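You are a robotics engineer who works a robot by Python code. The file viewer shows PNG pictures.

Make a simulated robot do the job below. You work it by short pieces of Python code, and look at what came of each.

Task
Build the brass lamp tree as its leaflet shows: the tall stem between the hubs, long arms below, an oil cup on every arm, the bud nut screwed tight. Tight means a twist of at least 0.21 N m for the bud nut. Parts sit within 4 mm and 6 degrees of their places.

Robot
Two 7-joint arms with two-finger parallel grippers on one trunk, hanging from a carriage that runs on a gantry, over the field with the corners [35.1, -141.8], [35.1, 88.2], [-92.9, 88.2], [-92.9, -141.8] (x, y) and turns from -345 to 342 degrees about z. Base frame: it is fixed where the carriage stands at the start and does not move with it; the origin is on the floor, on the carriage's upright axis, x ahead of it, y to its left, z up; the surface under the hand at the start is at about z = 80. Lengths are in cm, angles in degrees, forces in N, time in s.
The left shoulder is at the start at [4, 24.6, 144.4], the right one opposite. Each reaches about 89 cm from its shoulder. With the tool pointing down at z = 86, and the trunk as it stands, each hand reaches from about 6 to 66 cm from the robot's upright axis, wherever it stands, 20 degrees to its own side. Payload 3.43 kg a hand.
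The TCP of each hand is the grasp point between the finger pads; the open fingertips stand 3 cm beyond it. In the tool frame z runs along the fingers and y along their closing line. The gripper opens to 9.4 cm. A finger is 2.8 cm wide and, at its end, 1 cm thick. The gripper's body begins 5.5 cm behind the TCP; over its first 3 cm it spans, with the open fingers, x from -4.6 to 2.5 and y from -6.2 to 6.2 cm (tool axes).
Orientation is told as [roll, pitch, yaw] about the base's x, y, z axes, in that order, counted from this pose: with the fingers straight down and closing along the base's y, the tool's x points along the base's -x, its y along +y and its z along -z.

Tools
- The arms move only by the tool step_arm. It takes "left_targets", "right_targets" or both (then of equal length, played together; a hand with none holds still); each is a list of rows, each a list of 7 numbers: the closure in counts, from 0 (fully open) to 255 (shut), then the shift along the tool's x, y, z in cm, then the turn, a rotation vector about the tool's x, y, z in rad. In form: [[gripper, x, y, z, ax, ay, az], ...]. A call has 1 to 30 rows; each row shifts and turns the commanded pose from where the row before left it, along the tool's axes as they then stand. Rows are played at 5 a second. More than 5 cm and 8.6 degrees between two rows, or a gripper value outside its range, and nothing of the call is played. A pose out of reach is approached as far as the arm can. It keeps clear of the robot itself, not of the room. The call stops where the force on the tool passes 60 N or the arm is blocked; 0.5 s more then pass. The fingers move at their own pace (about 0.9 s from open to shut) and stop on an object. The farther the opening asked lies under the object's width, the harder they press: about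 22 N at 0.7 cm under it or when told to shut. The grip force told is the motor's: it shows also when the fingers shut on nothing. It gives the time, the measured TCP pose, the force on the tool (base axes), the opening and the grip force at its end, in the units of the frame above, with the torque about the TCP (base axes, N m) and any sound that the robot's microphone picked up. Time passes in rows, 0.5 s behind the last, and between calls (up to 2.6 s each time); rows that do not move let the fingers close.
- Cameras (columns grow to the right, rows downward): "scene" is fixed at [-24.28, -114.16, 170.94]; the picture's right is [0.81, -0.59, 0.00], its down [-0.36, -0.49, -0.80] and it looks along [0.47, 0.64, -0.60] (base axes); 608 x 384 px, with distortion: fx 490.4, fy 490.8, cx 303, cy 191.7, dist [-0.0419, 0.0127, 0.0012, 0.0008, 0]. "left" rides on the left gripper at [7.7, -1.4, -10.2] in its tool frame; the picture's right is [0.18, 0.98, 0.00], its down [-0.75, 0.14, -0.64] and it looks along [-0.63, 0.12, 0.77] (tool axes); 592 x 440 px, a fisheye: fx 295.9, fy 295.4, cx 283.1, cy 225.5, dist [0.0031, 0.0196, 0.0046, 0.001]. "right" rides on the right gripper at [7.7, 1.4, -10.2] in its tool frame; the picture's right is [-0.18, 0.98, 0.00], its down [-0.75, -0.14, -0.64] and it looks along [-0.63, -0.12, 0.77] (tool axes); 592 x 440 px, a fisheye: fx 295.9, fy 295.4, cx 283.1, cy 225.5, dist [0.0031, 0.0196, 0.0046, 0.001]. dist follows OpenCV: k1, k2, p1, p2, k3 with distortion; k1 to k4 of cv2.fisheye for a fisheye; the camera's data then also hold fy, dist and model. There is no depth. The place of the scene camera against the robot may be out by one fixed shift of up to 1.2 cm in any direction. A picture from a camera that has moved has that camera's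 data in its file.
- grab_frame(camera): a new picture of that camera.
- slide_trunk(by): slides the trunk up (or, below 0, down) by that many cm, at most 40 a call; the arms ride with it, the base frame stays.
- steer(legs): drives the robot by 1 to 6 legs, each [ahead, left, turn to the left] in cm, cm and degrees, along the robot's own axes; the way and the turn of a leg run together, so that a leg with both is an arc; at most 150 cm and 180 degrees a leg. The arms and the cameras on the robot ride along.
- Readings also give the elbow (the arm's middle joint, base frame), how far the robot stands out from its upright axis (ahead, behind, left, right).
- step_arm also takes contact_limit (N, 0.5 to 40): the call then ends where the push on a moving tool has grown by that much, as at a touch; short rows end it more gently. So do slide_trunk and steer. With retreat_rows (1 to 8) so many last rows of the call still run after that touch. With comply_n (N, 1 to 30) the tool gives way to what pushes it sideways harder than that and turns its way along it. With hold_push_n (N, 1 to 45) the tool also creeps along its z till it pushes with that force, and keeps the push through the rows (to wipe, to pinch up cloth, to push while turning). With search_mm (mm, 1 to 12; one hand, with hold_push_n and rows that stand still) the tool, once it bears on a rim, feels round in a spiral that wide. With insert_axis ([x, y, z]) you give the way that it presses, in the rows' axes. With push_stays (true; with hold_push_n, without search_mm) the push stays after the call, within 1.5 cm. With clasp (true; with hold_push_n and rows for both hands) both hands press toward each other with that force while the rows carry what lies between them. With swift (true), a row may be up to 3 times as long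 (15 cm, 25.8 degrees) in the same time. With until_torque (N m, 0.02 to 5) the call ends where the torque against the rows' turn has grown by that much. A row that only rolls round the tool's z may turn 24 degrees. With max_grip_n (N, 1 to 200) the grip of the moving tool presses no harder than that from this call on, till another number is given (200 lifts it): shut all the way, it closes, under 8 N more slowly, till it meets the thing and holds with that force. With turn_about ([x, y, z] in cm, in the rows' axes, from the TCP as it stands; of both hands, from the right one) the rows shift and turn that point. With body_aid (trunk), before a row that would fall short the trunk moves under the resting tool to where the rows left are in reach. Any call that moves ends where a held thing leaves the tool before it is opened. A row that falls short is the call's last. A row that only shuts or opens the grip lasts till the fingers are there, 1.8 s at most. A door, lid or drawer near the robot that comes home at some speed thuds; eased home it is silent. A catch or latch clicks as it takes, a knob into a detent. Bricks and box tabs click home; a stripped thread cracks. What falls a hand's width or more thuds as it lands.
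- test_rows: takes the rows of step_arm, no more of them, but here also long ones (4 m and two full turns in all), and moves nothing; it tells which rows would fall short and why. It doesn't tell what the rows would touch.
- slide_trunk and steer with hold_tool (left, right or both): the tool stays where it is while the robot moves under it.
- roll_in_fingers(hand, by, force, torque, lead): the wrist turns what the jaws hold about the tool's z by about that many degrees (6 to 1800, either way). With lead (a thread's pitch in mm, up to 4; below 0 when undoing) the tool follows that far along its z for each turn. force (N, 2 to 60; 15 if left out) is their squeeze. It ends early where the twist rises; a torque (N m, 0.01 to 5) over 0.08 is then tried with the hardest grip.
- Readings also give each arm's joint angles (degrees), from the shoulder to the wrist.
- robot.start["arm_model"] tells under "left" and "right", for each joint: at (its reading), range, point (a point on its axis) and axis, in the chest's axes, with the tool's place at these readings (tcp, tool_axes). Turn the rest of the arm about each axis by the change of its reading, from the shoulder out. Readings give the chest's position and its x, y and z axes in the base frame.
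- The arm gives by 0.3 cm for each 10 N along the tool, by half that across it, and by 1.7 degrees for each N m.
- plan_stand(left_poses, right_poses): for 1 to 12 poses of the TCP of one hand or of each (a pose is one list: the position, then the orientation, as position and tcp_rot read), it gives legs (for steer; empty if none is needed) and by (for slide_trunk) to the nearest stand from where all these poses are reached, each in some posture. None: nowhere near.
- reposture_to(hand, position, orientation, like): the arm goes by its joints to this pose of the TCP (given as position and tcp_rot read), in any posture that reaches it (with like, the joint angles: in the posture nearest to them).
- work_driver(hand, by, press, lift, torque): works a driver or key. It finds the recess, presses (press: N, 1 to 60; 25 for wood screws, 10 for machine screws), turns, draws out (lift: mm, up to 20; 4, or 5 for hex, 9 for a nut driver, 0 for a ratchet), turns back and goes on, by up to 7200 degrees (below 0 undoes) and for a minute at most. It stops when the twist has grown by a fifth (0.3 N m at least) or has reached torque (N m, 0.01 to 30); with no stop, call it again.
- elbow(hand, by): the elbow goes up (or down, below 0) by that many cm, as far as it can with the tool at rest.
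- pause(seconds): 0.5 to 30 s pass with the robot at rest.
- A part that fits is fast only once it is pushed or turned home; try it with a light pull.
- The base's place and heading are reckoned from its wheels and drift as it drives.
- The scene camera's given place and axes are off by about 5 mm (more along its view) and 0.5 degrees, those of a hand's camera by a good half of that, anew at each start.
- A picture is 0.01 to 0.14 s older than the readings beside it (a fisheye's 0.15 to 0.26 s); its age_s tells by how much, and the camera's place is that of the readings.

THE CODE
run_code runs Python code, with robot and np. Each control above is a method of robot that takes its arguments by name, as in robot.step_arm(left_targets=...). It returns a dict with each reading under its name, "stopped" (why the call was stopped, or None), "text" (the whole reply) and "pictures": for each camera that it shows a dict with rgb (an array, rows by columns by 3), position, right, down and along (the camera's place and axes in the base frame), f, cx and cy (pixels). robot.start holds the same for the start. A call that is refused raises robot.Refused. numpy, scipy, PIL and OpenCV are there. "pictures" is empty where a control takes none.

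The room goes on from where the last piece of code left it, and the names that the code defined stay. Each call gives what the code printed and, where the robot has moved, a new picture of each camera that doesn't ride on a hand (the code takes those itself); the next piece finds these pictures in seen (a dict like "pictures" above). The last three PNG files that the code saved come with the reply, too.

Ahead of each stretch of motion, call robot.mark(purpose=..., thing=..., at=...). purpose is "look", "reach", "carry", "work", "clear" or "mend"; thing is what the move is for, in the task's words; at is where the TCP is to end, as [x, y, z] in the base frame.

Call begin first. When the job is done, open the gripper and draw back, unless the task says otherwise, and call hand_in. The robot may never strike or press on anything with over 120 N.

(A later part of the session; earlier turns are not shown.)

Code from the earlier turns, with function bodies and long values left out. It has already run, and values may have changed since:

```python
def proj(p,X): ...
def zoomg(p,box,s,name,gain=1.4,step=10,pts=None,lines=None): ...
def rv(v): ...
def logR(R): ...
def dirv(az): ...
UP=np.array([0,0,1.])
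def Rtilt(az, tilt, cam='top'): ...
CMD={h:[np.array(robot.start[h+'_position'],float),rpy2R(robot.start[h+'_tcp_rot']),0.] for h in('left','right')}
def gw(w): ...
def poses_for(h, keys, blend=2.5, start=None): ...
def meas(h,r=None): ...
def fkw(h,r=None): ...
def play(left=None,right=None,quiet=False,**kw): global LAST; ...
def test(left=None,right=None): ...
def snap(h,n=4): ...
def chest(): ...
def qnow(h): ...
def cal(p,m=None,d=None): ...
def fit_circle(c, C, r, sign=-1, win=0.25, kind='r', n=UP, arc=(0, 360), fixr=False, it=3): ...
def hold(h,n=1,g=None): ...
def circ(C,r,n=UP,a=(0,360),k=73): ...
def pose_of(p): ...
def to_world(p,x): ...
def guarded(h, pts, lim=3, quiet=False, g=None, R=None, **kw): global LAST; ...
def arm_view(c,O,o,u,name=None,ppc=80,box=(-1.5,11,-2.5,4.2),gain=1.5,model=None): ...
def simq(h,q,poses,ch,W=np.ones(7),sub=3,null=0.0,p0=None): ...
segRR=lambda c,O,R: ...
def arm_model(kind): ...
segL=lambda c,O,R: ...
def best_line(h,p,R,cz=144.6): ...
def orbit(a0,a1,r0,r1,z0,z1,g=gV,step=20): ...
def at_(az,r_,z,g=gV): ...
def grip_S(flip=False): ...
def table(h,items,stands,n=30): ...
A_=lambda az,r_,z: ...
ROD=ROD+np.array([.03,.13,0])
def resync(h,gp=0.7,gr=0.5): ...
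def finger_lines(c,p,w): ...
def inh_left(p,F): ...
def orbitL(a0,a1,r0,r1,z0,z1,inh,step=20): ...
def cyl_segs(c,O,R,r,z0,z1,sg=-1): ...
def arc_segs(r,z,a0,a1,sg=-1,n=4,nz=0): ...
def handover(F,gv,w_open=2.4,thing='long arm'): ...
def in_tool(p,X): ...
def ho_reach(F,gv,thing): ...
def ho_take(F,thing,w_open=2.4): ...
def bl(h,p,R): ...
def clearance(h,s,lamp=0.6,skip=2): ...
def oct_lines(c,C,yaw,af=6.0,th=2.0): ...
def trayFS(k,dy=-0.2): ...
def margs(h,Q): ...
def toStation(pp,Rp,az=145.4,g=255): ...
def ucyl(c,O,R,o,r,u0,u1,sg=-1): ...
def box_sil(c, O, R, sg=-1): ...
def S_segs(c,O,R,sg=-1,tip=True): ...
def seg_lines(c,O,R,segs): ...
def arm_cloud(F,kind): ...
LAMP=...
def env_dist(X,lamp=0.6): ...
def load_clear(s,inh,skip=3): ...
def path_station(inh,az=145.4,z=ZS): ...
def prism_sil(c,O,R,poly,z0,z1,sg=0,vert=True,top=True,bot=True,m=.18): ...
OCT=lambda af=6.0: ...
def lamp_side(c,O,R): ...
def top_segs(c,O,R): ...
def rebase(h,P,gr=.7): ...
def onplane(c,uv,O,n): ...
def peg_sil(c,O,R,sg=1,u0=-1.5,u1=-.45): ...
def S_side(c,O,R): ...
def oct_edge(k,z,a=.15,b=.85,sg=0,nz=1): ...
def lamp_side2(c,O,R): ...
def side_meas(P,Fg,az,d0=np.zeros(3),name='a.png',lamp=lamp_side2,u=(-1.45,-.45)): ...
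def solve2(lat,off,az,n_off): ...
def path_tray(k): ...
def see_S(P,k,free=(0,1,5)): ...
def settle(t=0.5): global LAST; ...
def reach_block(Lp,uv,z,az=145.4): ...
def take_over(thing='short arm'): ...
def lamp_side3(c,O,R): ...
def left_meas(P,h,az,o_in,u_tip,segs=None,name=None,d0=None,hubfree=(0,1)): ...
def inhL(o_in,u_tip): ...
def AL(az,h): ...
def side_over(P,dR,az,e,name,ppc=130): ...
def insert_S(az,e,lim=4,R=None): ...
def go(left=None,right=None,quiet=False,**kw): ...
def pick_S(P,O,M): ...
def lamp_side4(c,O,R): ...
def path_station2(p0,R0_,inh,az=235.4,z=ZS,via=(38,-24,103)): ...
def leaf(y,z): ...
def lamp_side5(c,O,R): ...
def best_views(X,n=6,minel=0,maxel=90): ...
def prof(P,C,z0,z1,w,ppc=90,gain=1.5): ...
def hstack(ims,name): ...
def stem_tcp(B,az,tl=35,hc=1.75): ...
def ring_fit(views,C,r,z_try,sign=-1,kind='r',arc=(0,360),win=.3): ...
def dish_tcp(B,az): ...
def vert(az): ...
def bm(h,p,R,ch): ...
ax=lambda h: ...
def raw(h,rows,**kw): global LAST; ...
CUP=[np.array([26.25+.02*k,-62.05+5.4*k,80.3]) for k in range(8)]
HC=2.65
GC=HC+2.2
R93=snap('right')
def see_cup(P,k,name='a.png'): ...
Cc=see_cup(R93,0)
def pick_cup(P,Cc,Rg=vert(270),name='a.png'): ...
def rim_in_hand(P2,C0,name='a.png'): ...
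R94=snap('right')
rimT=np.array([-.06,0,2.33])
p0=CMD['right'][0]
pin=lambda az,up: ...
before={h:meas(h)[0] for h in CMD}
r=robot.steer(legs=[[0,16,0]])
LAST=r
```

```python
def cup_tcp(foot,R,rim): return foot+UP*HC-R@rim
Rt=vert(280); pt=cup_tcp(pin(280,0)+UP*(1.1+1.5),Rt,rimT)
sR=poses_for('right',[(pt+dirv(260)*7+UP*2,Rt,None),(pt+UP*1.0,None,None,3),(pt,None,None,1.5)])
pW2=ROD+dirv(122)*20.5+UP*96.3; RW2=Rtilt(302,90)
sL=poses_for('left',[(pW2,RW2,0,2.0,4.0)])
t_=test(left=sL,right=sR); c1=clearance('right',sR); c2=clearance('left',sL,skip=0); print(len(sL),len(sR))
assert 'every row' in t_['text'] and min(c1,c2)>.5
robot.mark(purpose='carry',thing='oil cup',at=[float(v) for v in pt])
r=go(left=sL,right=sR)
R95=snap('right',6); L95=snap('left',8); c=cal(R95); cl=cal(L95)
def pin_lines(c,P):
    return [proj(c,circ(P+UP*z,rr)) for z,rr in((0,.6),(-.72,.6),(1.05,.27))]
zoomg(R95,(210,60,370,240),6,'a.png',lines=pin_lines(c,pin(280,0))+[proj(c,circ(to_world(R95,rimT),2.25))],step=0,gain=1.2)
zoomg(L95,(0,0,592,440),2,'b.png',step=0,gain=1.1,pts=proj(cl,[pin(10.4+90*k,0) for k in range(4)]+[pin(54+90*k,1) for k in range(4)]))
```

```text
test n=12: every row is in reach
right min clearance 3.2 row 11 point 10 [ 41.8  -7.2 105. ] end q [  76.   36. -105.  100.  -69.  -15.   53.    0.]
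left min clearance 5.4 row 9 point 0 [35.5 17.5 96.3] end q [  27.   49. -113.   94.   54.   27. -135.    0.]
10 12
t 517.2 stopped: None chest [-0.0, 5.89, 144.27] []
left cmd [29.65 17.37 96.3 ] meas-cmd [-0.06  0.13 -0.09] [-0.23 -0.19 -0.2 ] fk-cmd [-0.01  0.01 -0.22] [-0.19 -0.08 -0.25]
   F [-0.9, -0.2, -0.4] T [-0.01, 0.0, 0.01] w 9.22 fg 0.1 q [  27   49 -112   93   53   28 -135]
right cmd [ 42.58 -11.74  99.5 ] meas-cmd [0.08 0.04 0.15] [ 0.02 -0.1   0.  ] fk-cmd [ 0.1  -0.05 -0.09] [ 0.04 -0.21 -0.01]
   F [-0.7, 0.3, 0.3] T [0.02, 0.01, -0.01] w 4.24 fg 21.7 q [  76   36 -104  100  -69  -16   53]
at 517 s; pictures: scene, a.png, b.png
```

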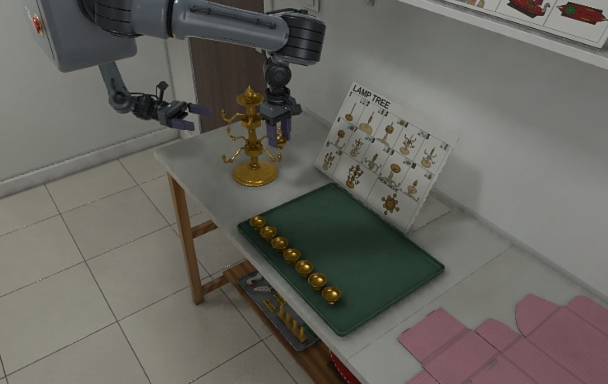

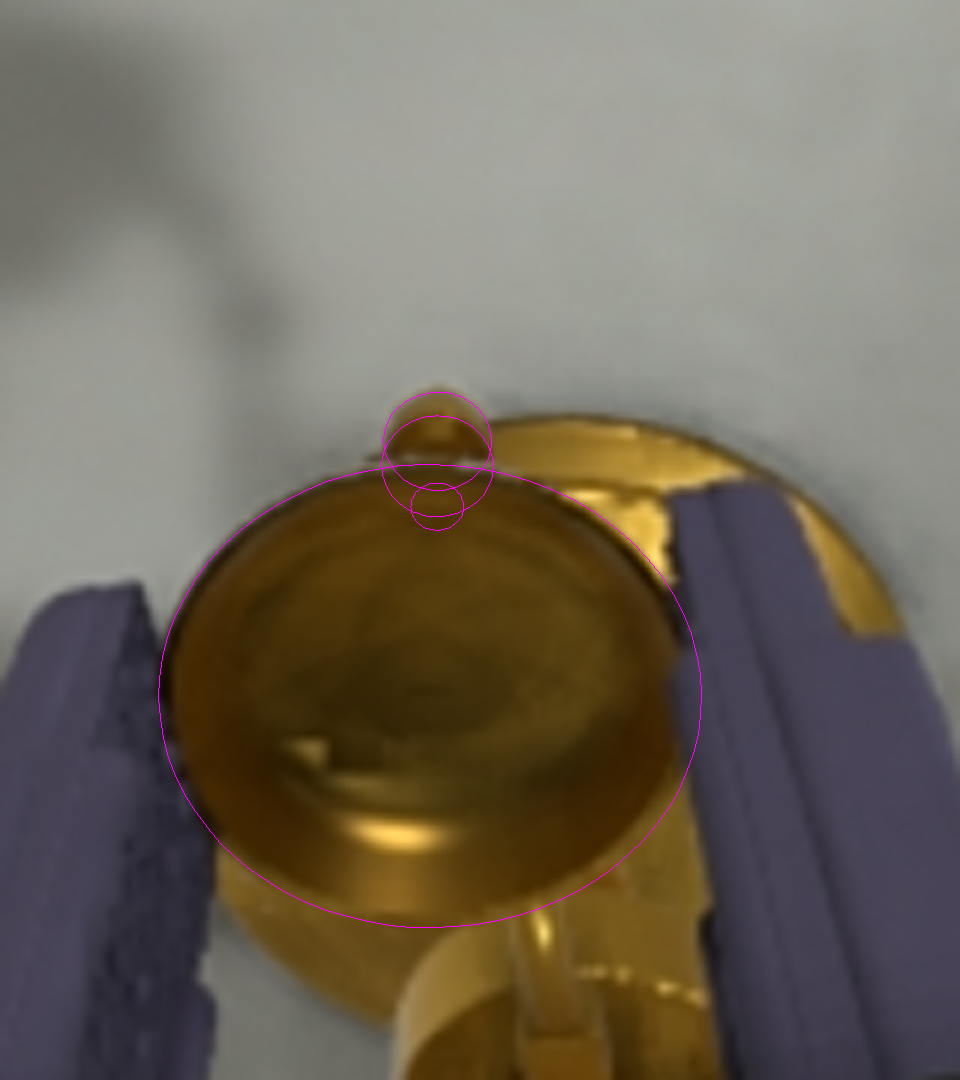

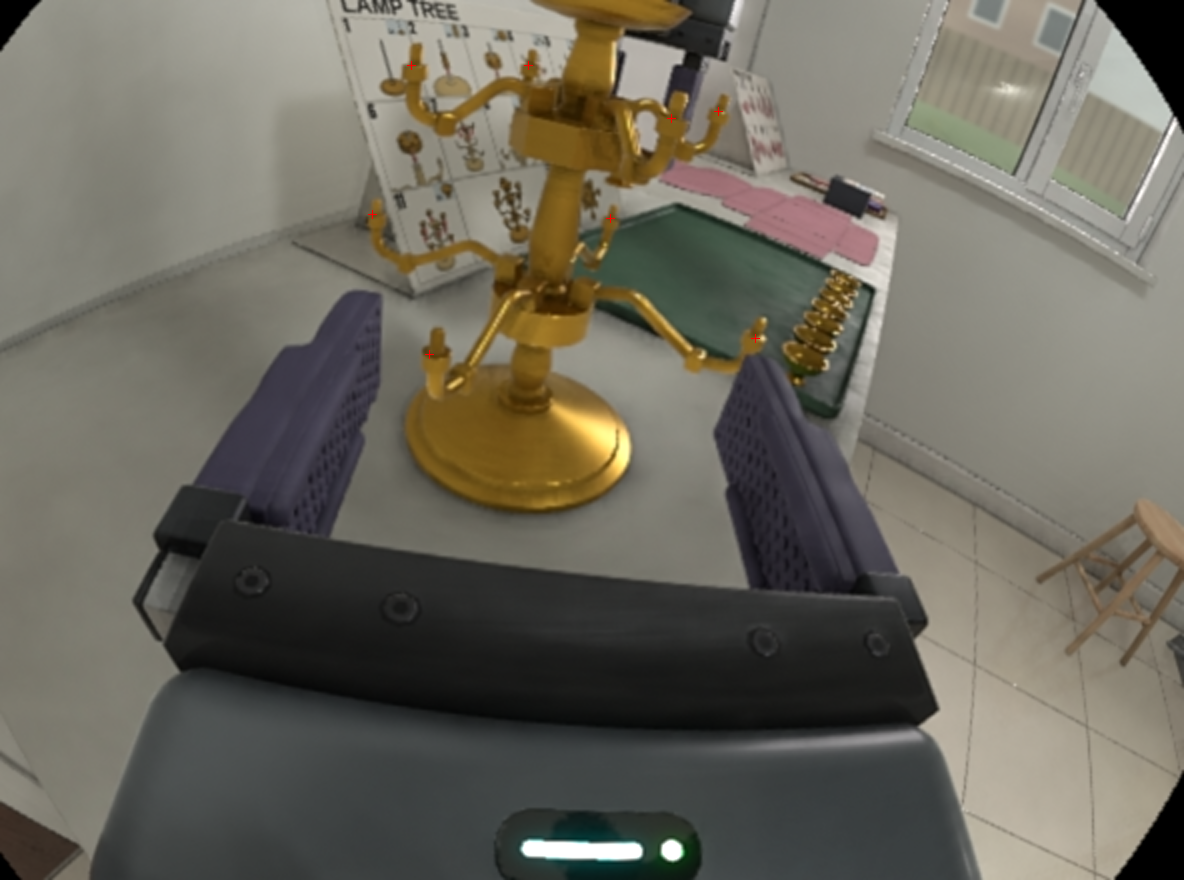

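```python
def cup_side(Lp,P,name=None,ppc=110,box=(-2.8,2.8,-1.8,5.6),gain=1.3,hfoot=None):
    cl=cal(Lp); v=P-cl['position']; v[2]=0; v/=np.linalg.norm(v); lat=np.cross(v,UP)
    def pj(X):
        D=X-cl['position']; Y=cl['position']+D*(((P-cl['position'])@v)/(D@v))[:,None]; return np.c_[(Y-P)@lat,(Y-P)[:,2]]
    ls=[pj(circ(P+UP*z,rr)) for z,rr in((0,.6),(1.1,.27))]
    if hfoot is not None: ls+=[pj(circ(P+UP*(hfoot+z),rr)) for z,rr in((0,1.05),(HC,2.25))]
    print('view az',round(np.degrees(np.arctan2(v[1],v[0]))),'dist',round(np.linalg.norm(P-cl['position']),1))
    return arm_view(cl,P,lat,UP,name,ppc=ppc,box=box,gain=gain,model=ls),lat
im,lat=cup_side(L95,pin(280,0),'a.png',hfoot=2.6)
def collar_fit(P,P0,name=None):
    c=cal(P); d=c['position']-P0; az=np.degrees(np.arctan2(d[1],d[0]))
    C=fit_circle(c,P0-UP*.72,.6,sign=1,kind='b',arc=(az-80,az+80),fixr=True,win=.25); return C
print(collar_fit(R95,pin(280,0)),pin(280,0),to_world(R95,rimT+[0,0,HC]))
arm_view(cal(R95),pin(280,0)-UP*.72,dirv(10),dirv(100),'b.png',ppc=200,box=(-2,2,-1.5,1.5),gain=1.2,model=[circ([0,0,0],.6)[:,:2]])
```

```text
view az -66 dist 43.6
(array([ 42.56, -11.68,  91.2 ]), 0.6, 0.027334773380031374, 72) [ 42.57 -11.68  91.92] [ 42.62 -11.71  94.52]
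at 517 s; pictures: a.png, b.png
```

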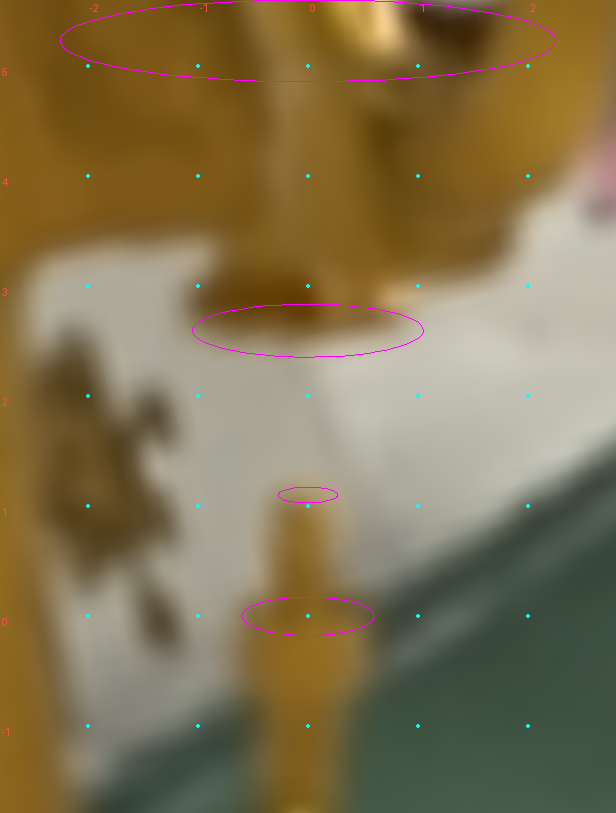

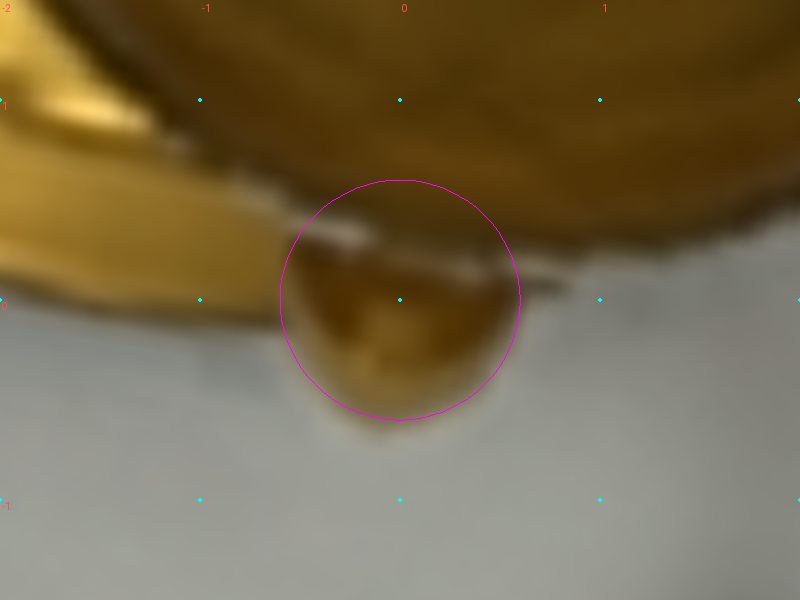

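```python
def seat_cup(d,h,lim=2.0):
    d=np.r_[d[:2],0]
    robot.mark(purpose='carry',thing='oil cup',at=[float(v) for v in CMD['right'][0]+d-UP*h])
    r=guarded('right',[(d-UP*(h-1.45),.3),(d-UP*(h+.45),.1)],lim=lim)
    settle(); return r
r=seat_cup(np.array([-.07,.08]),2.8)
R96=snap('right',4); L96=snap('left',8); print(LAST['right_ft_force'])
im,lat=cup_side(L96,pin(280,0),'a.png',hfoot=0)
zoomg(R96,(210,60,370,240),5,'b.png',lines=[proj(cal(R96),circ(to_world(R96,rimT),2.25))],step=0,gain=1.2)
```

```text
t 521.8 stopped: stopped in row 21 (right hand): the force on the tool changed by as much as was asked; the commanded pose now lies on the row's line, as far along as the tool got chest [0.01, 5.88, 144.26] []
right cmd [ 42.51 -11.66  96.76] meas-cmd [ 0.1   0.01 -0.  ] [ 0.02 -0.1   0.  ] fk-cmd [ 0.08 -0.08  0.  ] [ 0.05 -0.16  0.02]
   F [-0.1, 0.2, 0.2] T [0.0, -0.02, 0.0] w 4.24 fg 22.2 q [  73   35 -105   97  -66  -17   51]
moved [-0.07  0.08 -2.74] of [-0.07  0.08 -3.25]
[1.4, 0.4, -0.1]
view az -66 dist 43.6
at 522 s; pictures: scene, a.png, b.png
```

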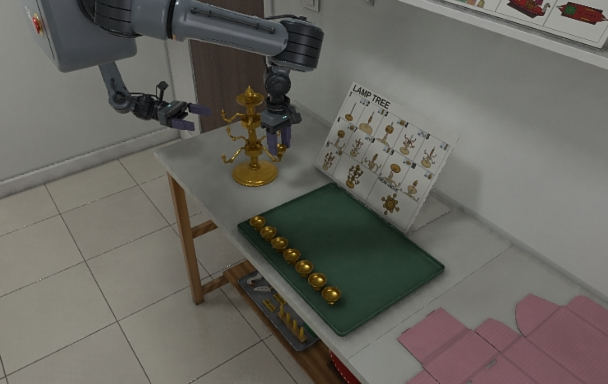

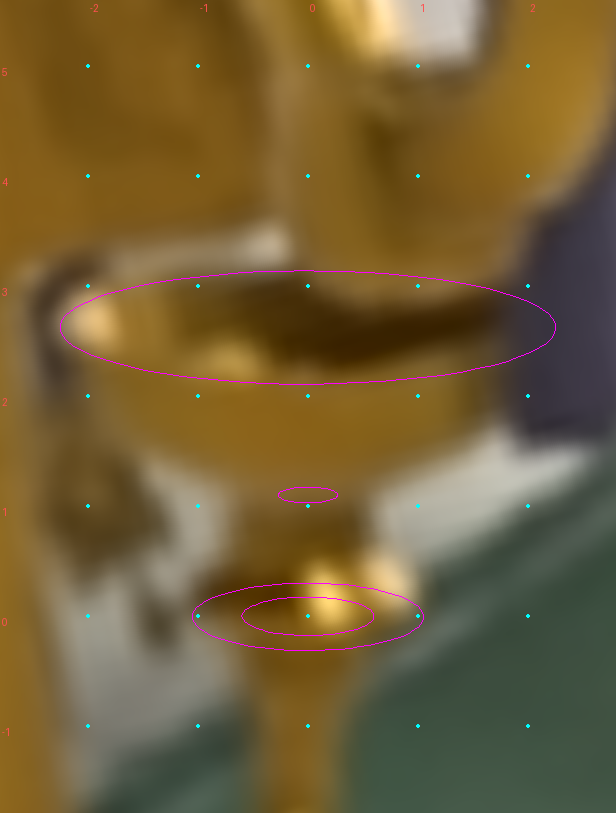

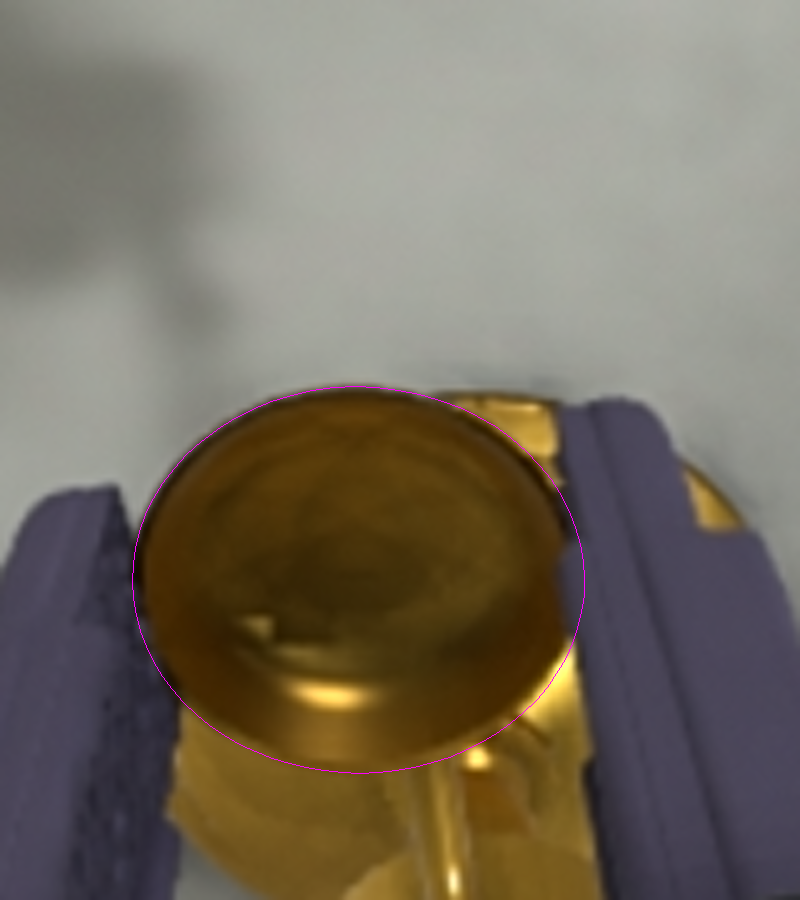

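```python
def add_cup(P): LAMP.append(np.array([[*(P+dirv(a)*1.9+UP*2.3),.4] for a in range(0,360,30)]+[[*(P+UP*.8),1.1]]))
def ring(az,r_,foot,cam,g=None,v=4.2): return (ROD+dirv(az)*r_+UP*(foot+4.98),vert(cam),g,v)
def to_tray(k,cam,via,rise=2.2):
    resync('right'); p0,R0_,_=CMD['right']; pg=CUP[k]+UP*GC
    s=poses_for('right',[(p0+UP*rise,None,None,1.5)]+via+[(pg+UP*5.5+np.array([0,1.5,0]),vert(cam),None),(pg+UP*2.3,None,None,2.0)],blend=2.0,start=(p0,R0_,gw(5.8)))
    t_=test(right=s); c1=clearance('right',s,skip=2); print('margin',round(margs('right',simq('right',qnow('right'),s,chest()))))
    D=[env_dist(np.array([p+R@np.array([x,y,3]) for x in(-1.4,0,1.4) for y in(-3.9,-2.9,2.9,3.9)])).min() for p,R,g in s]; print('fingertips',np.round(D[:12],1))
    assert 'every row' in t_['text'] and c1>.5 and min(D)>.45
    robot.mark(purpose='clear',thing='oil cup',at=[float(v) for v in p0+UP*rise])
    r=play(right=hold('right',1,gw(5.8)),quiet=True); assert r['right_grip_width']>5.2
    robot.mark(purpose='reach',thing='oil cup',at=[float(v) for v in pg])
    r=go(right=s); return snap('right')
add_cup(pin(280,0))
R97=to_tray(1,270,[ring(272,17,95,275)])
Cc=see_cup(R97,1)
L97=snap('left',8); im,lat=cup_side(L97,pin(280,0),'b.png',hfoot=0)
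```

```text
test n=17: every row is in reach
right min clearance 3.0 row 0 point 4 [ 36.  -10.3 102.6] end q [  59.   78. -118.   77.  -31.    5.    3.    0.]
margin 15
fingertips [ 0.7  0.9  1.7  2.9  5.7  9.2 13.1 13.3 12.3 11.4 10.5  9.6]
t 527.5 stopped: None chest [-0.0, 5.89, 144.23] []
right cmd [ 26.27 -56.65  87.45] meas-cmd [0.   0.22 0.27] [-0.  -0.3 -0.1] fk-cmd [0.04 0.09 0.13] [-0.08 -0.24  0.04]
   F [0.2, -0.6, 0.1] T [-0.02, -0.06, -0.01] w 5.71 fg 0.0 q [  60   79 -119   78  -31    5    3]
(array([ 26.29, -56.63,  82.95]), np.float64(2.2488739013120016), 0.00887900856805679, 72)
view az -66 dist 43.6
at 527 s; pictures: scene, a.png, b.png
```

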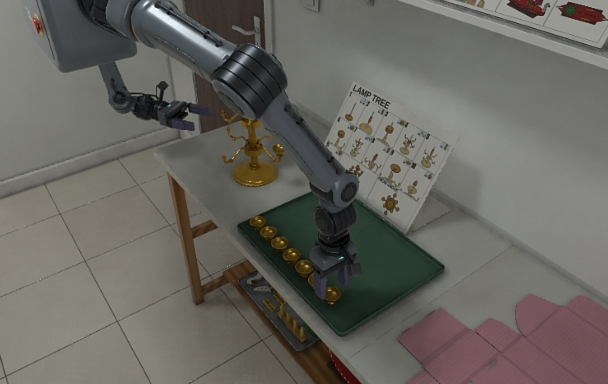

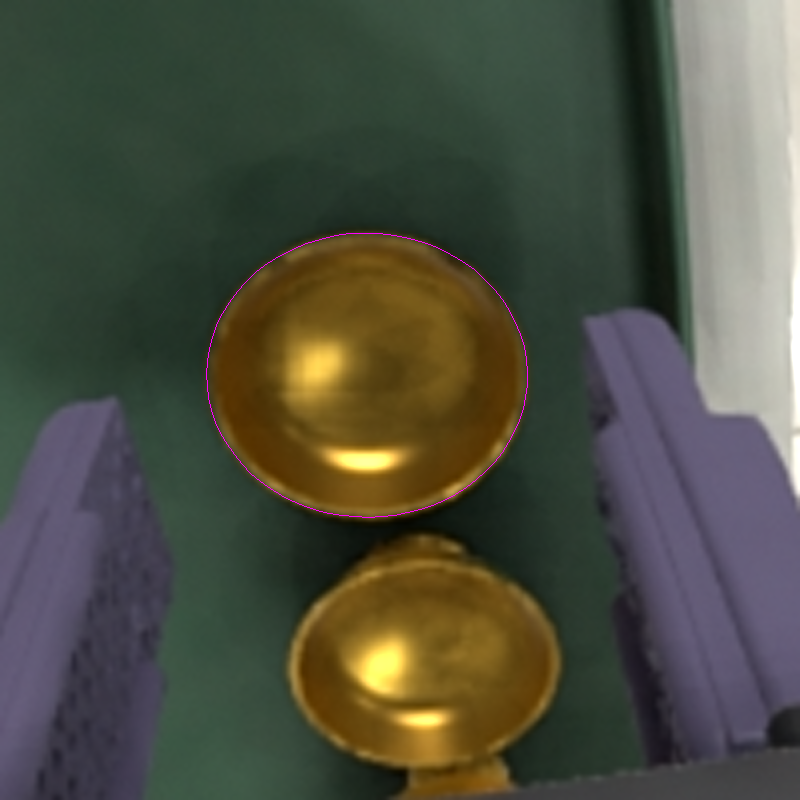

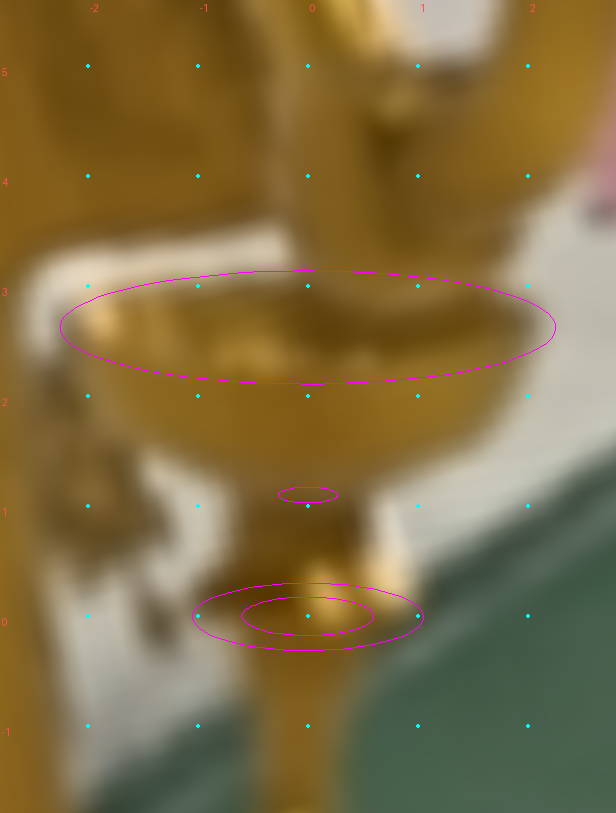

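```python
def pick_cup(P,Cc,cam=270):
    Rg=vert(cam); rebase('right',P); pg=np.r_[Cc[:2],80.3+GC-.05]
    robot.mark(purpose='reach',thing='oil cup',at=[float(v) for v in pg])
    r=play(right=poses_for('right',[(pg,Rg,None,.9)],blend=1.5),quiet=True)
    r=go(right=hold('right',1,255),quiet=True)
    P2=snap('right'); c=cal(P2)
    far=fit_circle(c,Cc,2.25,win=.25,arc=(cam+180-60,cam+180+60),fixr=True)
    x=in_tool(P2,far[0]); print('w',LAST['right_grip_width'],'rim in hand',x,far[2:]); x[1]=0
    assert 4.1<LAST['right_grip_width']<4.6 and abs(x[0])<.3
    rebase('right',P2); return P2,x
def cup_cloud(p,R,rim): 
    C=p+R@rim; return np.array([C+dirv(a)*2.25 for a in range(0,360,30)]+[C-UP*HC+dirv(a)*1.05 for a in range(0,360,60)]+[p+R@np.array([x,y,z]) for x in(-1.4,1.4) for y,z in((-3.2,3),(3.2,3),(-3.8,0),(3.8,0),(-3.8,-3),(3.8,-3))])
def to_pin(az,up,cam,rim,via,Pin=None,h=2.5):
    Pn=pin(az,up) if Pin is None else Pin; Rt=vert(cam); pt=cup_tcp(Pn+UP*h,Rt,rim); p0=CMD['right'][0]
    s=poses_for('right',[(p0+UP*4,None,None,2.5)]+via+[(pt+UP*1.0,Rt,None,3),(pt,None,None,1.5)])
    t_=test(right=s); c1=clearance('right',s,skip=2); print('margin',round(margs('right',simq('right',qnow('right'),s,chest()))))
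    D=[env_dist(cup_cloud(p,R,rim)).min() for p,R,g in s[3:]]; print('load',np.round(D,1))
    assert 'every row' in t_['text'] and c1>.5 and min(D)>.9
    robot.mark(purpose='carry',thing='oil cup',at=[float(v) for v in pt])
    r=go(right=s); Rr=snap('right',6); Ll=snap('left',8); look_pin(Rr,Ll,Pn,rim,cam,h); return Rr,Ll
def look_pin(Rr,Ll,Pn,rim,cam,h):
    c=cal(Rr); foot=to_world(Rr,rim+[0,0,HC]); Cf=collar_fit(Rr,Pn); print('foot',foot,'collar',Cf[0]+UP*.72,Cf[2:],'nominal',Pn)
    im1,lat=cup_side(Ll,Pn,hfoot=h,ppc=100)
    ls=[]
    for X in (circ(Cf[0],.6),circ(foot+UP*HC,2.25)):
        D=X-c['position']; Y=c['position']+D*((Cf[0][2]-c['position'][2])/D[:,2])[:,None]; ls.append(np.c_[(Y-Cf[0])@dirv(cam+90),(Y-Cf[0])@dirv(cam+180)])
    im2=arm_view(c,Cf[0],dirv(cam+90),dirv(cam+180),None,ppc=150,box=(-2.2,2.2,-1.5,2.5),gain=1.2,model=ls); hstack([im1,im2],'a.png'); return foot,Cf[0]
R98,rimT=pick_cup(R97,Cc)
R99,L99=to_pin(190.4,0,215,rimT,[(np.array([26,-35,98]),vert(250),None),ring(210,16,97,220)])
```

```text
w 4.24 rim in hand [-0.15 -0.02  2.07] (0.006943561899555695, 72)
test n=19: every row is in reach
right min clearance 1.9 row 18 point 2 [ 34.3  -5.9 104.6] end q [  68.   24. -104.  117.  -78.  -28.  148.    0.]
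margin 4
load [ 6.1  7.7  9.4 11.  12.4 13.5 14.2 14.8 13.8 10.5  7.8  5.9  3.5  1.9  1.4  1.2]
t 535.6 stopped: None chest [0.01, 5.89, 144.27] []
right cmd [28.73 -2.24 99.14] meas-cmd [-0.03 -0.09 -0.2 ] [-0.14  0.02  0.1 ] fk-cmd [-0.05 -0.15 -0.26] [-0.18  0.11  0.22]
   F [0.3, 0.0, -0.9] T [0.01, 0.0, 0.01] w 4.24 fg 21.8 q [  76   22 -113  118  -70  -25  149]
foot [28.85 -2.25 94.29] collar [28.93 -2.38 91.92] (0.015048320549383487, 68) nominal [28.85 -2.15 91.92]
view az -83 dist 31.4
at 536 s; pictures: scene, a.png
```

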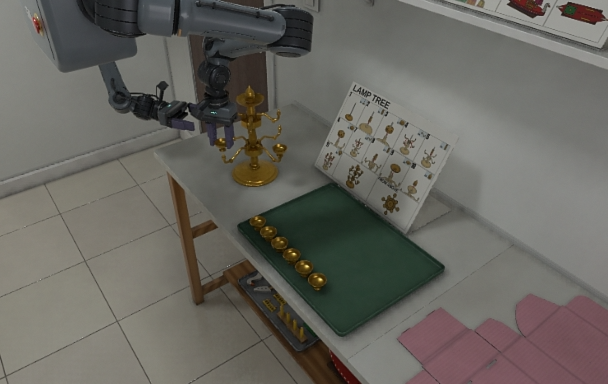

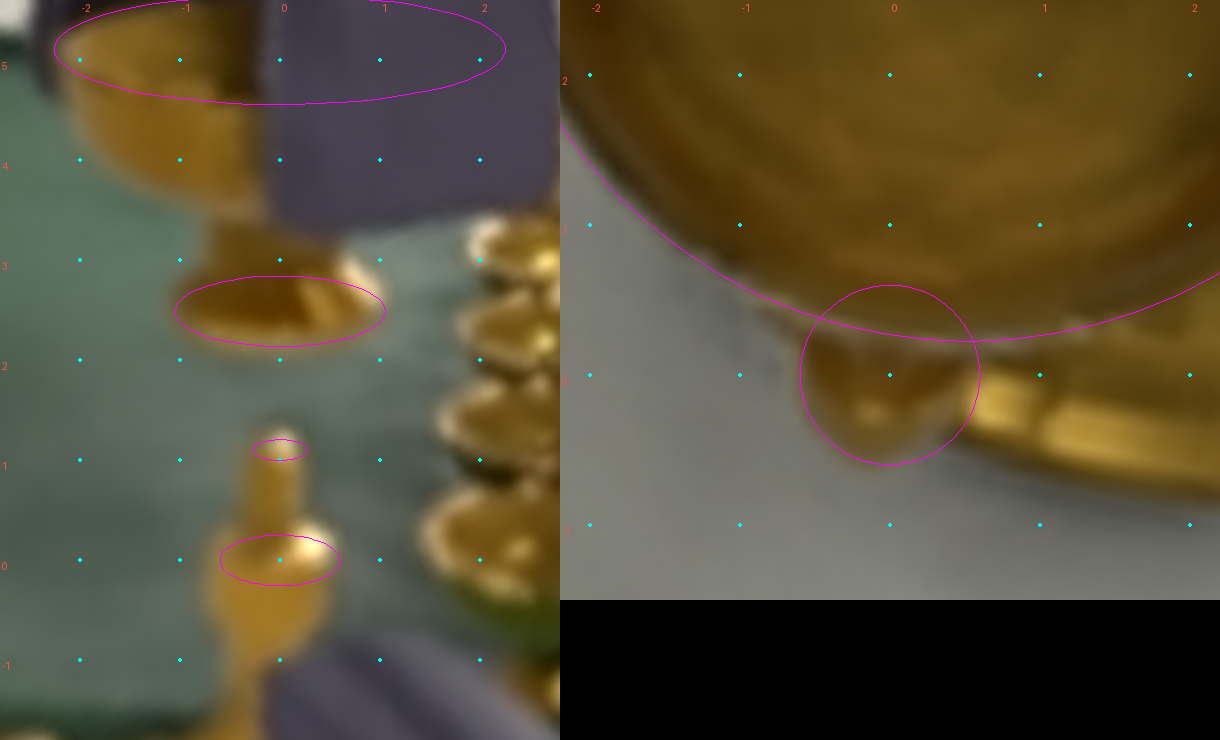

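```python
r=seat_cup(np.array([0.0,-.12]),2.33)
L100=snap('left',8); print(LAST['right_ft_force'])
im,lat=cup_side(L100,pin(190.4,0),'a.png',hfoot=0)
```

```text
t 540.4 stopped: stopped in row 22 (right hand): the force on the tool changed by as much as was asked; the commanded pose now lies on the row's line, as far along as the tool got chest [0.01, 5.88, 144.27] []
right cmd [28.73 -2.36 96.46] meas-cmd [ 0.11 -0.   -0.01] [-0.14  0.02  0.1 ] fk-cmd [ 0.03 -0.09  0.02] [-0.18  0.03  0.16]
   F [0.2, 0.4, 1.2] T [0.02, -0.03, 0.02] w 4.24 fg 21.5 q [  73   21 -115  114  -68  -27  146]
moved [ 0.   -0.12 -2.68] of [ 0.   -0.12 -2.78]
[0.0, 0.6, 0.4]
view az -84 dist 31.4
at 541 s; pictures: scene, a.png
```

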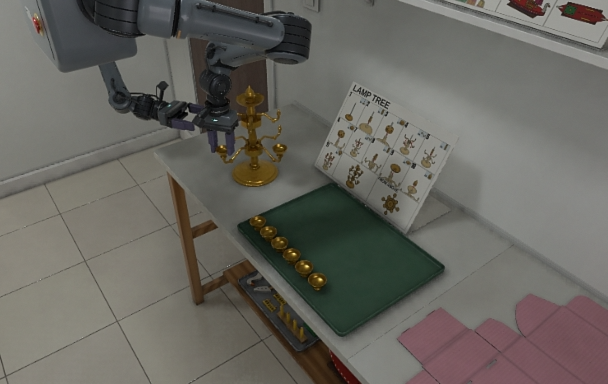

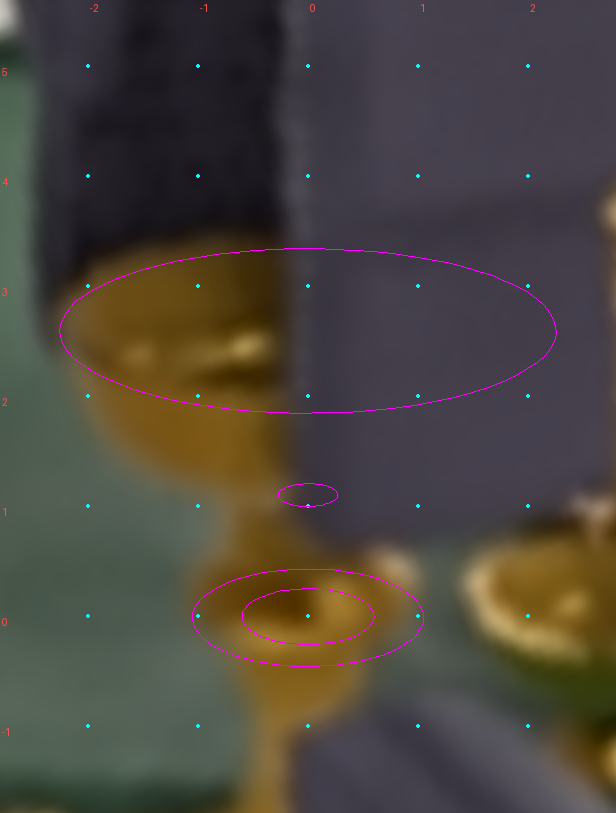

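```python
add_cup(pin(191,0))
R101=to_tray(2,270,[ring(207,16.5,96,222),(np.array([26,-32,98]),vert(255),None)])
Cc=see_cup(R101,2)
L101=snap('left',8); im,lat=cup_side(L101,pin(190.4,0),'b.png',hfoot=0)
```

```text
test n=18: every row is in reach
right min clearance 1.1 row 0 point 2 [ 34.4  -6.  102.4] end q [  73.   77. -135.   87.  -28.   -1.   11.    0.]
margin 12
fingertips [ 0.7  0.8  1.7  3.2  5.6  8.6 12.3 15.  15.6 15.  13.9 12.4]
t 546.2 stopped: None chest [-0.05, 5.82, 144.45] []
right cmd [ 26.29 -51.25  87.45] meas-cmd [-0.13 -0.05  0.06] [ 0.1 -0.1 -0. ] fk-cmd [-0.19 -0.09 -0.02] [ 0.01 -0.04  0.11]
   F [0.3, 0.0, -0.1] T [0.0, 0.01, -0.02] w 5.74 fg 0.1 q [  64   78 -124   86  -30   -2    8]
(array([ 26.23, -51.19,  82.95]), np.float64(2.2512224159893366), 0.008414744499225968, 72)
view az -83 dist 31.4
at 546 s; pictures: scene, a.png, b.png
```

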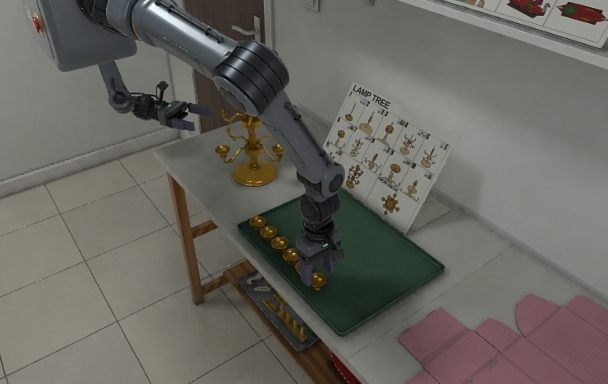

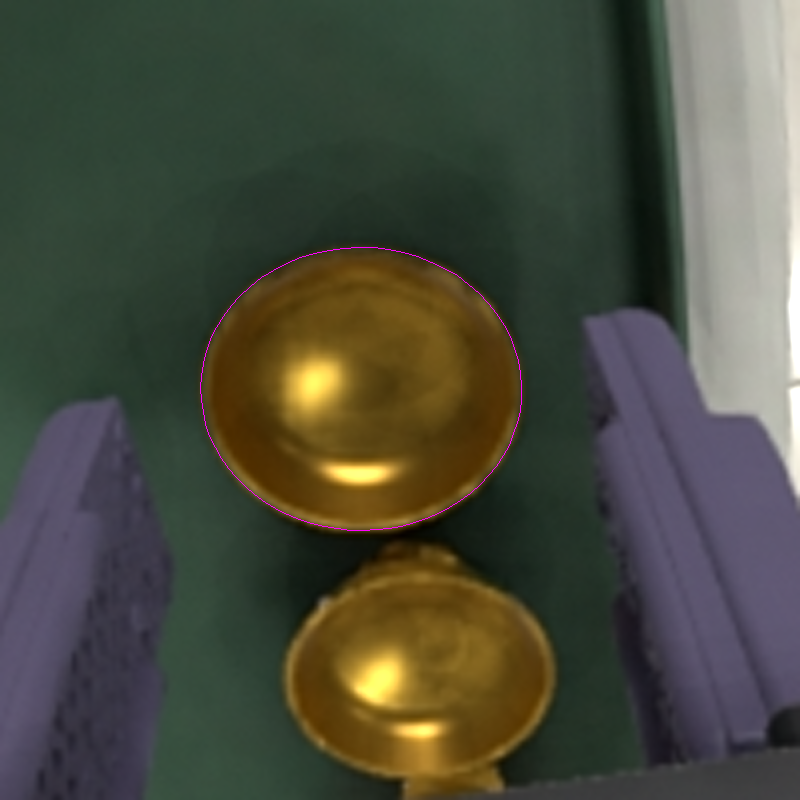

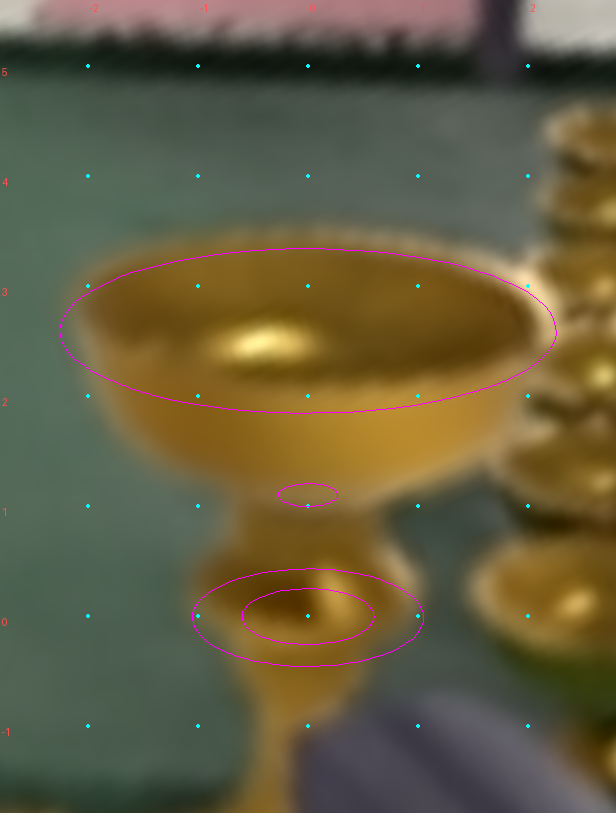

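```python
R102,rimT=pick_cup(R101,Cc)
R103,L103=to_pin(10,0,10,rimT,[(np.array([40,-28,100]),vert(305),None),ring(312,16.5,97.5,335),ring(345,14.5,97,355)])
```

```text
w 4.24 rim in hand [ 0.15 -0.03  2.22] (0.00733860105851325, 72)
test n=22: every row is in reach
right min clearance 2.8 row 16 point 20 [ 49.2 -11.  131.8] end q [  84.    5. -117.   68.  -62.    4.  -34.    0.]
margin 18
load [ 5.8  7.3  8.8 10.3 11.8 13.3 11.9  8.9  6.6  5.6  5.3  5.1  4.5  3.9  4.2  3.2  1.8  1.4  1.2]
t 554.3 stopped: None chest [0.05, 6.04, 144.41] []
right cmd [52.04  2.02 99.29] meas-cmd [ 0.2  -0.19  0.07] [-0.16 -0.23 -0.3 ] fk-cmd [ 0.23 -0.16  0.08] [-0.18 -0.2  -0.31]
   F [0.5, -0.6, -0.9] T [0.02, 0.0, -0.01] w 4.24 fg 21.7 q [  83    6 -116   68  -63    3  -35]
foot [52.35  1.89 94.43] collar [51.87  2.1  91.92] (0.02276315377621585, 70) nominal [52.18  2.05 91.92]
view az -43 dist 38.3
at 554 s; pictures: scene, a.png
```

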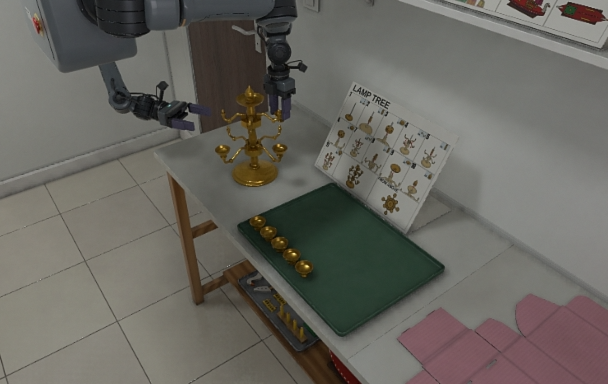

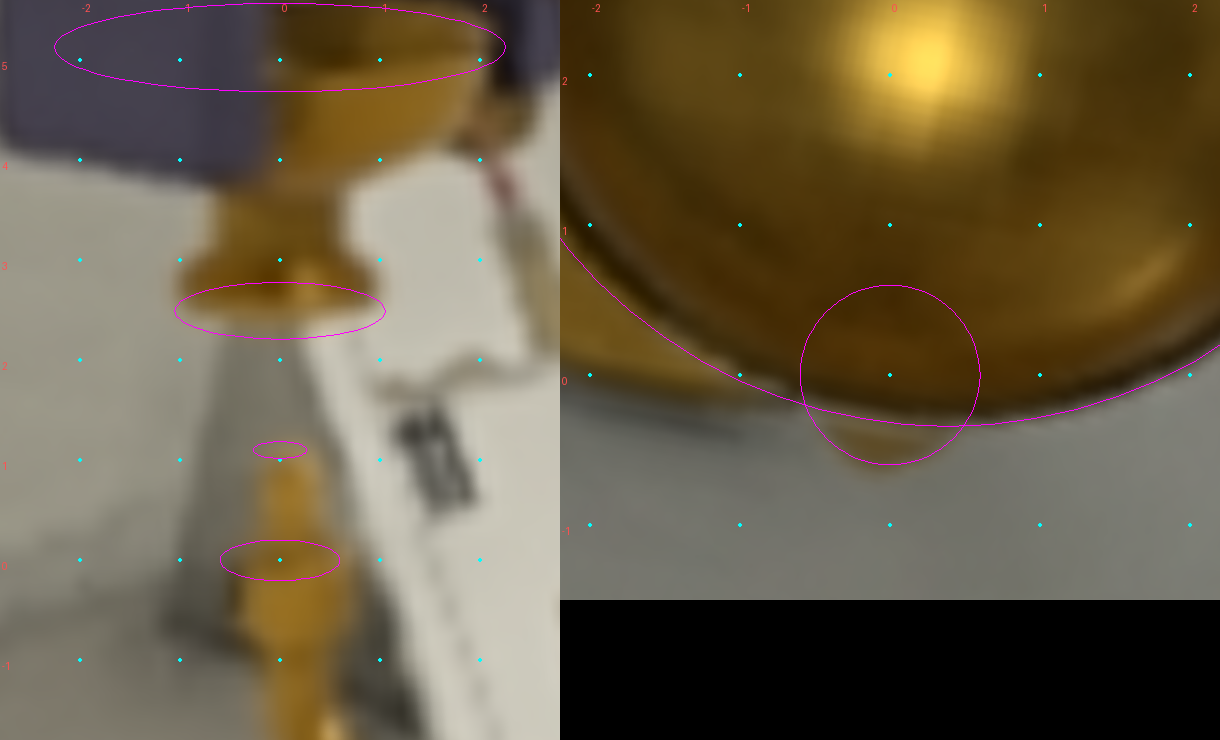

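```python
d=np.array([-.41,.22,-.5])
robot.mark(purpose='carry',thing='oil cup',at=[float(v) for v in CMD['right'][0]+d-UP*2.1])
r=go(right=poses_for('right',[(CMD['right'][0]+d,None,None,.4)],blend=1.0),quiet=True)
R104=snap('right',6); L104=snap('left',8)
foot,col=look_pin(R104,L104,np.array([51.9,2.1,91.85]),rimT,10,2.1)
```

```text
foot [52.08  2.11 93.85] collar [51.98  2.06 91.85] (0.03690850141379237, 72) nominal [51.9   2.1  91.85]
view az -43 dist 38.0
at 556 s; pictures: scene, a.png
```

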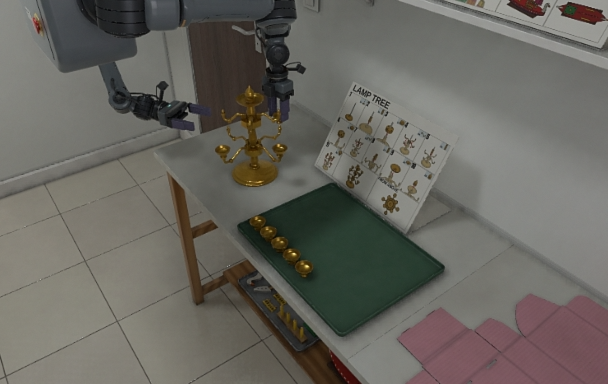

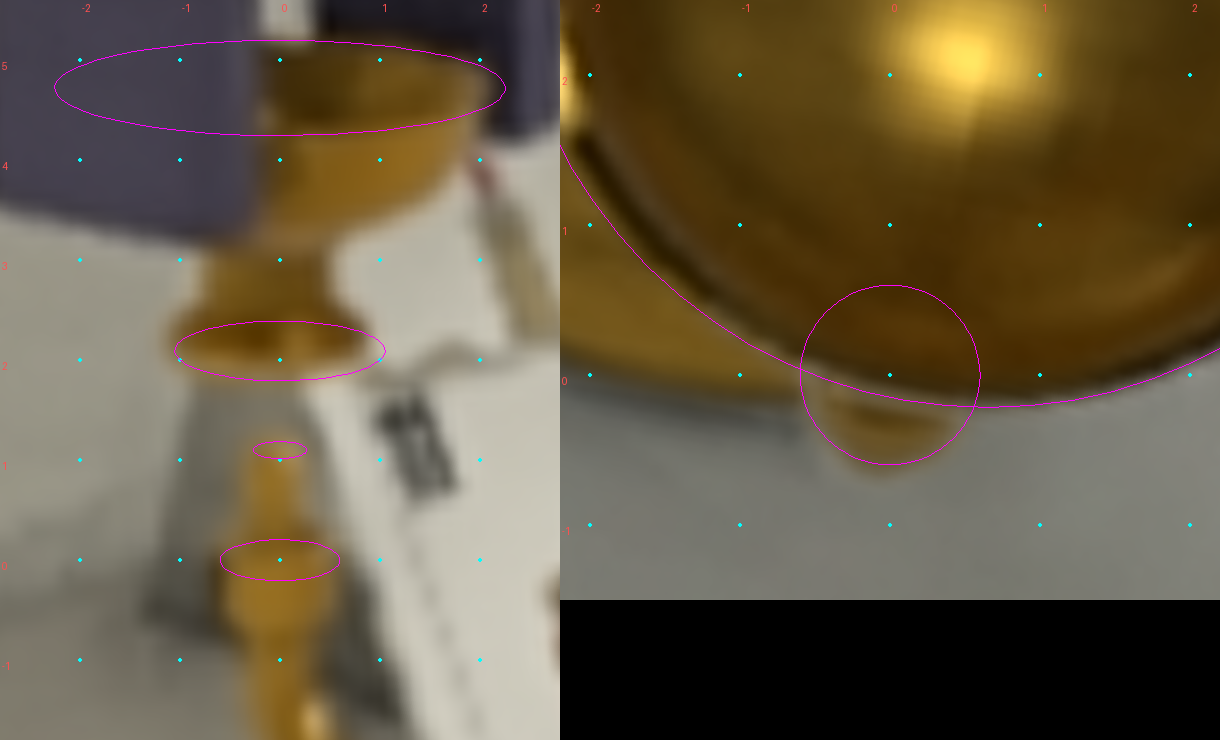

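```python
r=seat_cup(np.array([-.02,-.04]),2.1)
L105=snap('left',8); print(LAST['right_ft_force'])
im,lat=cup_side(L105,np.array([51.9,2.1,91.85]),'a.png',hfoot=0)
```

```text
t 560.0 stopped: stopped in row 18 (right hand): the force on the tool changed by as much as was asked; the commanded pose now lies on the row's line, as far along as the tool got chest [0.06, 6.03, 144.41] []
right cmd [51.61  2.2  96.81] meas-cmd [ 0.22 -0.17 -0.05] [-0.16 -0.23 -0.3 ] fk-cmd [ 0.31 -0.08  0.08] [-0.13 -0.28 -0.46]
   F [-0.1, 0.3, 0.4] T [0.02, 0.0, -0.01] w 4.24 fg 21.9 q [  80    4 -117   65  -61    2  -36]
moved [-0.02 -0.04 -1.97] of [-0.02 -0.04 -2.55]
[1.2, -0.1, 0.6]
view az -43 dist 38.0
at 560 s; pictures: scene, a.png
```

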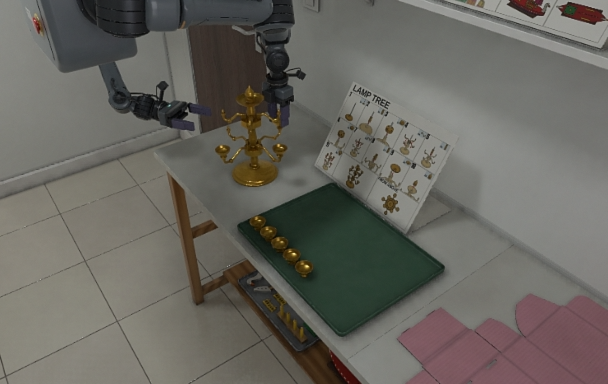

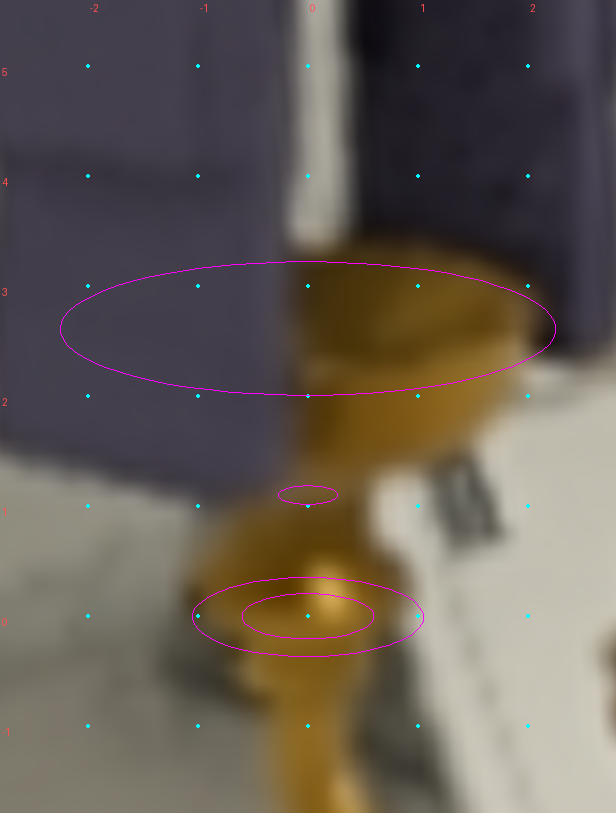

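```python
add_cup(np.array([52.0,2.1,91.9]))
R106=to_tray(3,68,[ring(350,14.5,96.5,15),ring(312,17,97,30),(np.array([38,-29,99]),vert(52),None)])
Cc=see_cup(R106,3)
L106=snap('left',8); im,lat=cup_side(L106,np.array([51.9,2.1,91.85]),'b.png',hfoot=0)
```

```text
test n=20: every row is in reach
right min clearance 2.6 row 0 point 4 [ 50.4  -4.4 102.7] end q [  81.   73. -147.   94.  -25.   -7. -139.    0.]
margin 0
fingertips [ 0.6  1.   2.2  3.5  3.9  3.3  5.   4.   4.   6.   9.5 13.2]
t 566.1 stopped: None chest [-0.09, 5.91, 144.67] []
right cmd [ 26.31 -45.85  87.45] meas-cmd [-0.09 -0.09 -0.05] [-0.17  0.39 -0.1 ] fk-cmd [-0.09 -0.18 -0.03] [-0.16  0.24 -0.09]
   F [1.1, 0.1, 0.6] T [0.01, 0.0, 0.0] w 5.74 fg 0.1 q [  62   77 -120   93  -32   -9 -145]
(array([ 26.19, -45.92,  82.95]), np.float64(2.265094185638852), 0.004765224193734152, 69)
view az -43 dist 38.0
at 566 s; pictures: scene, a.png, b.png
```

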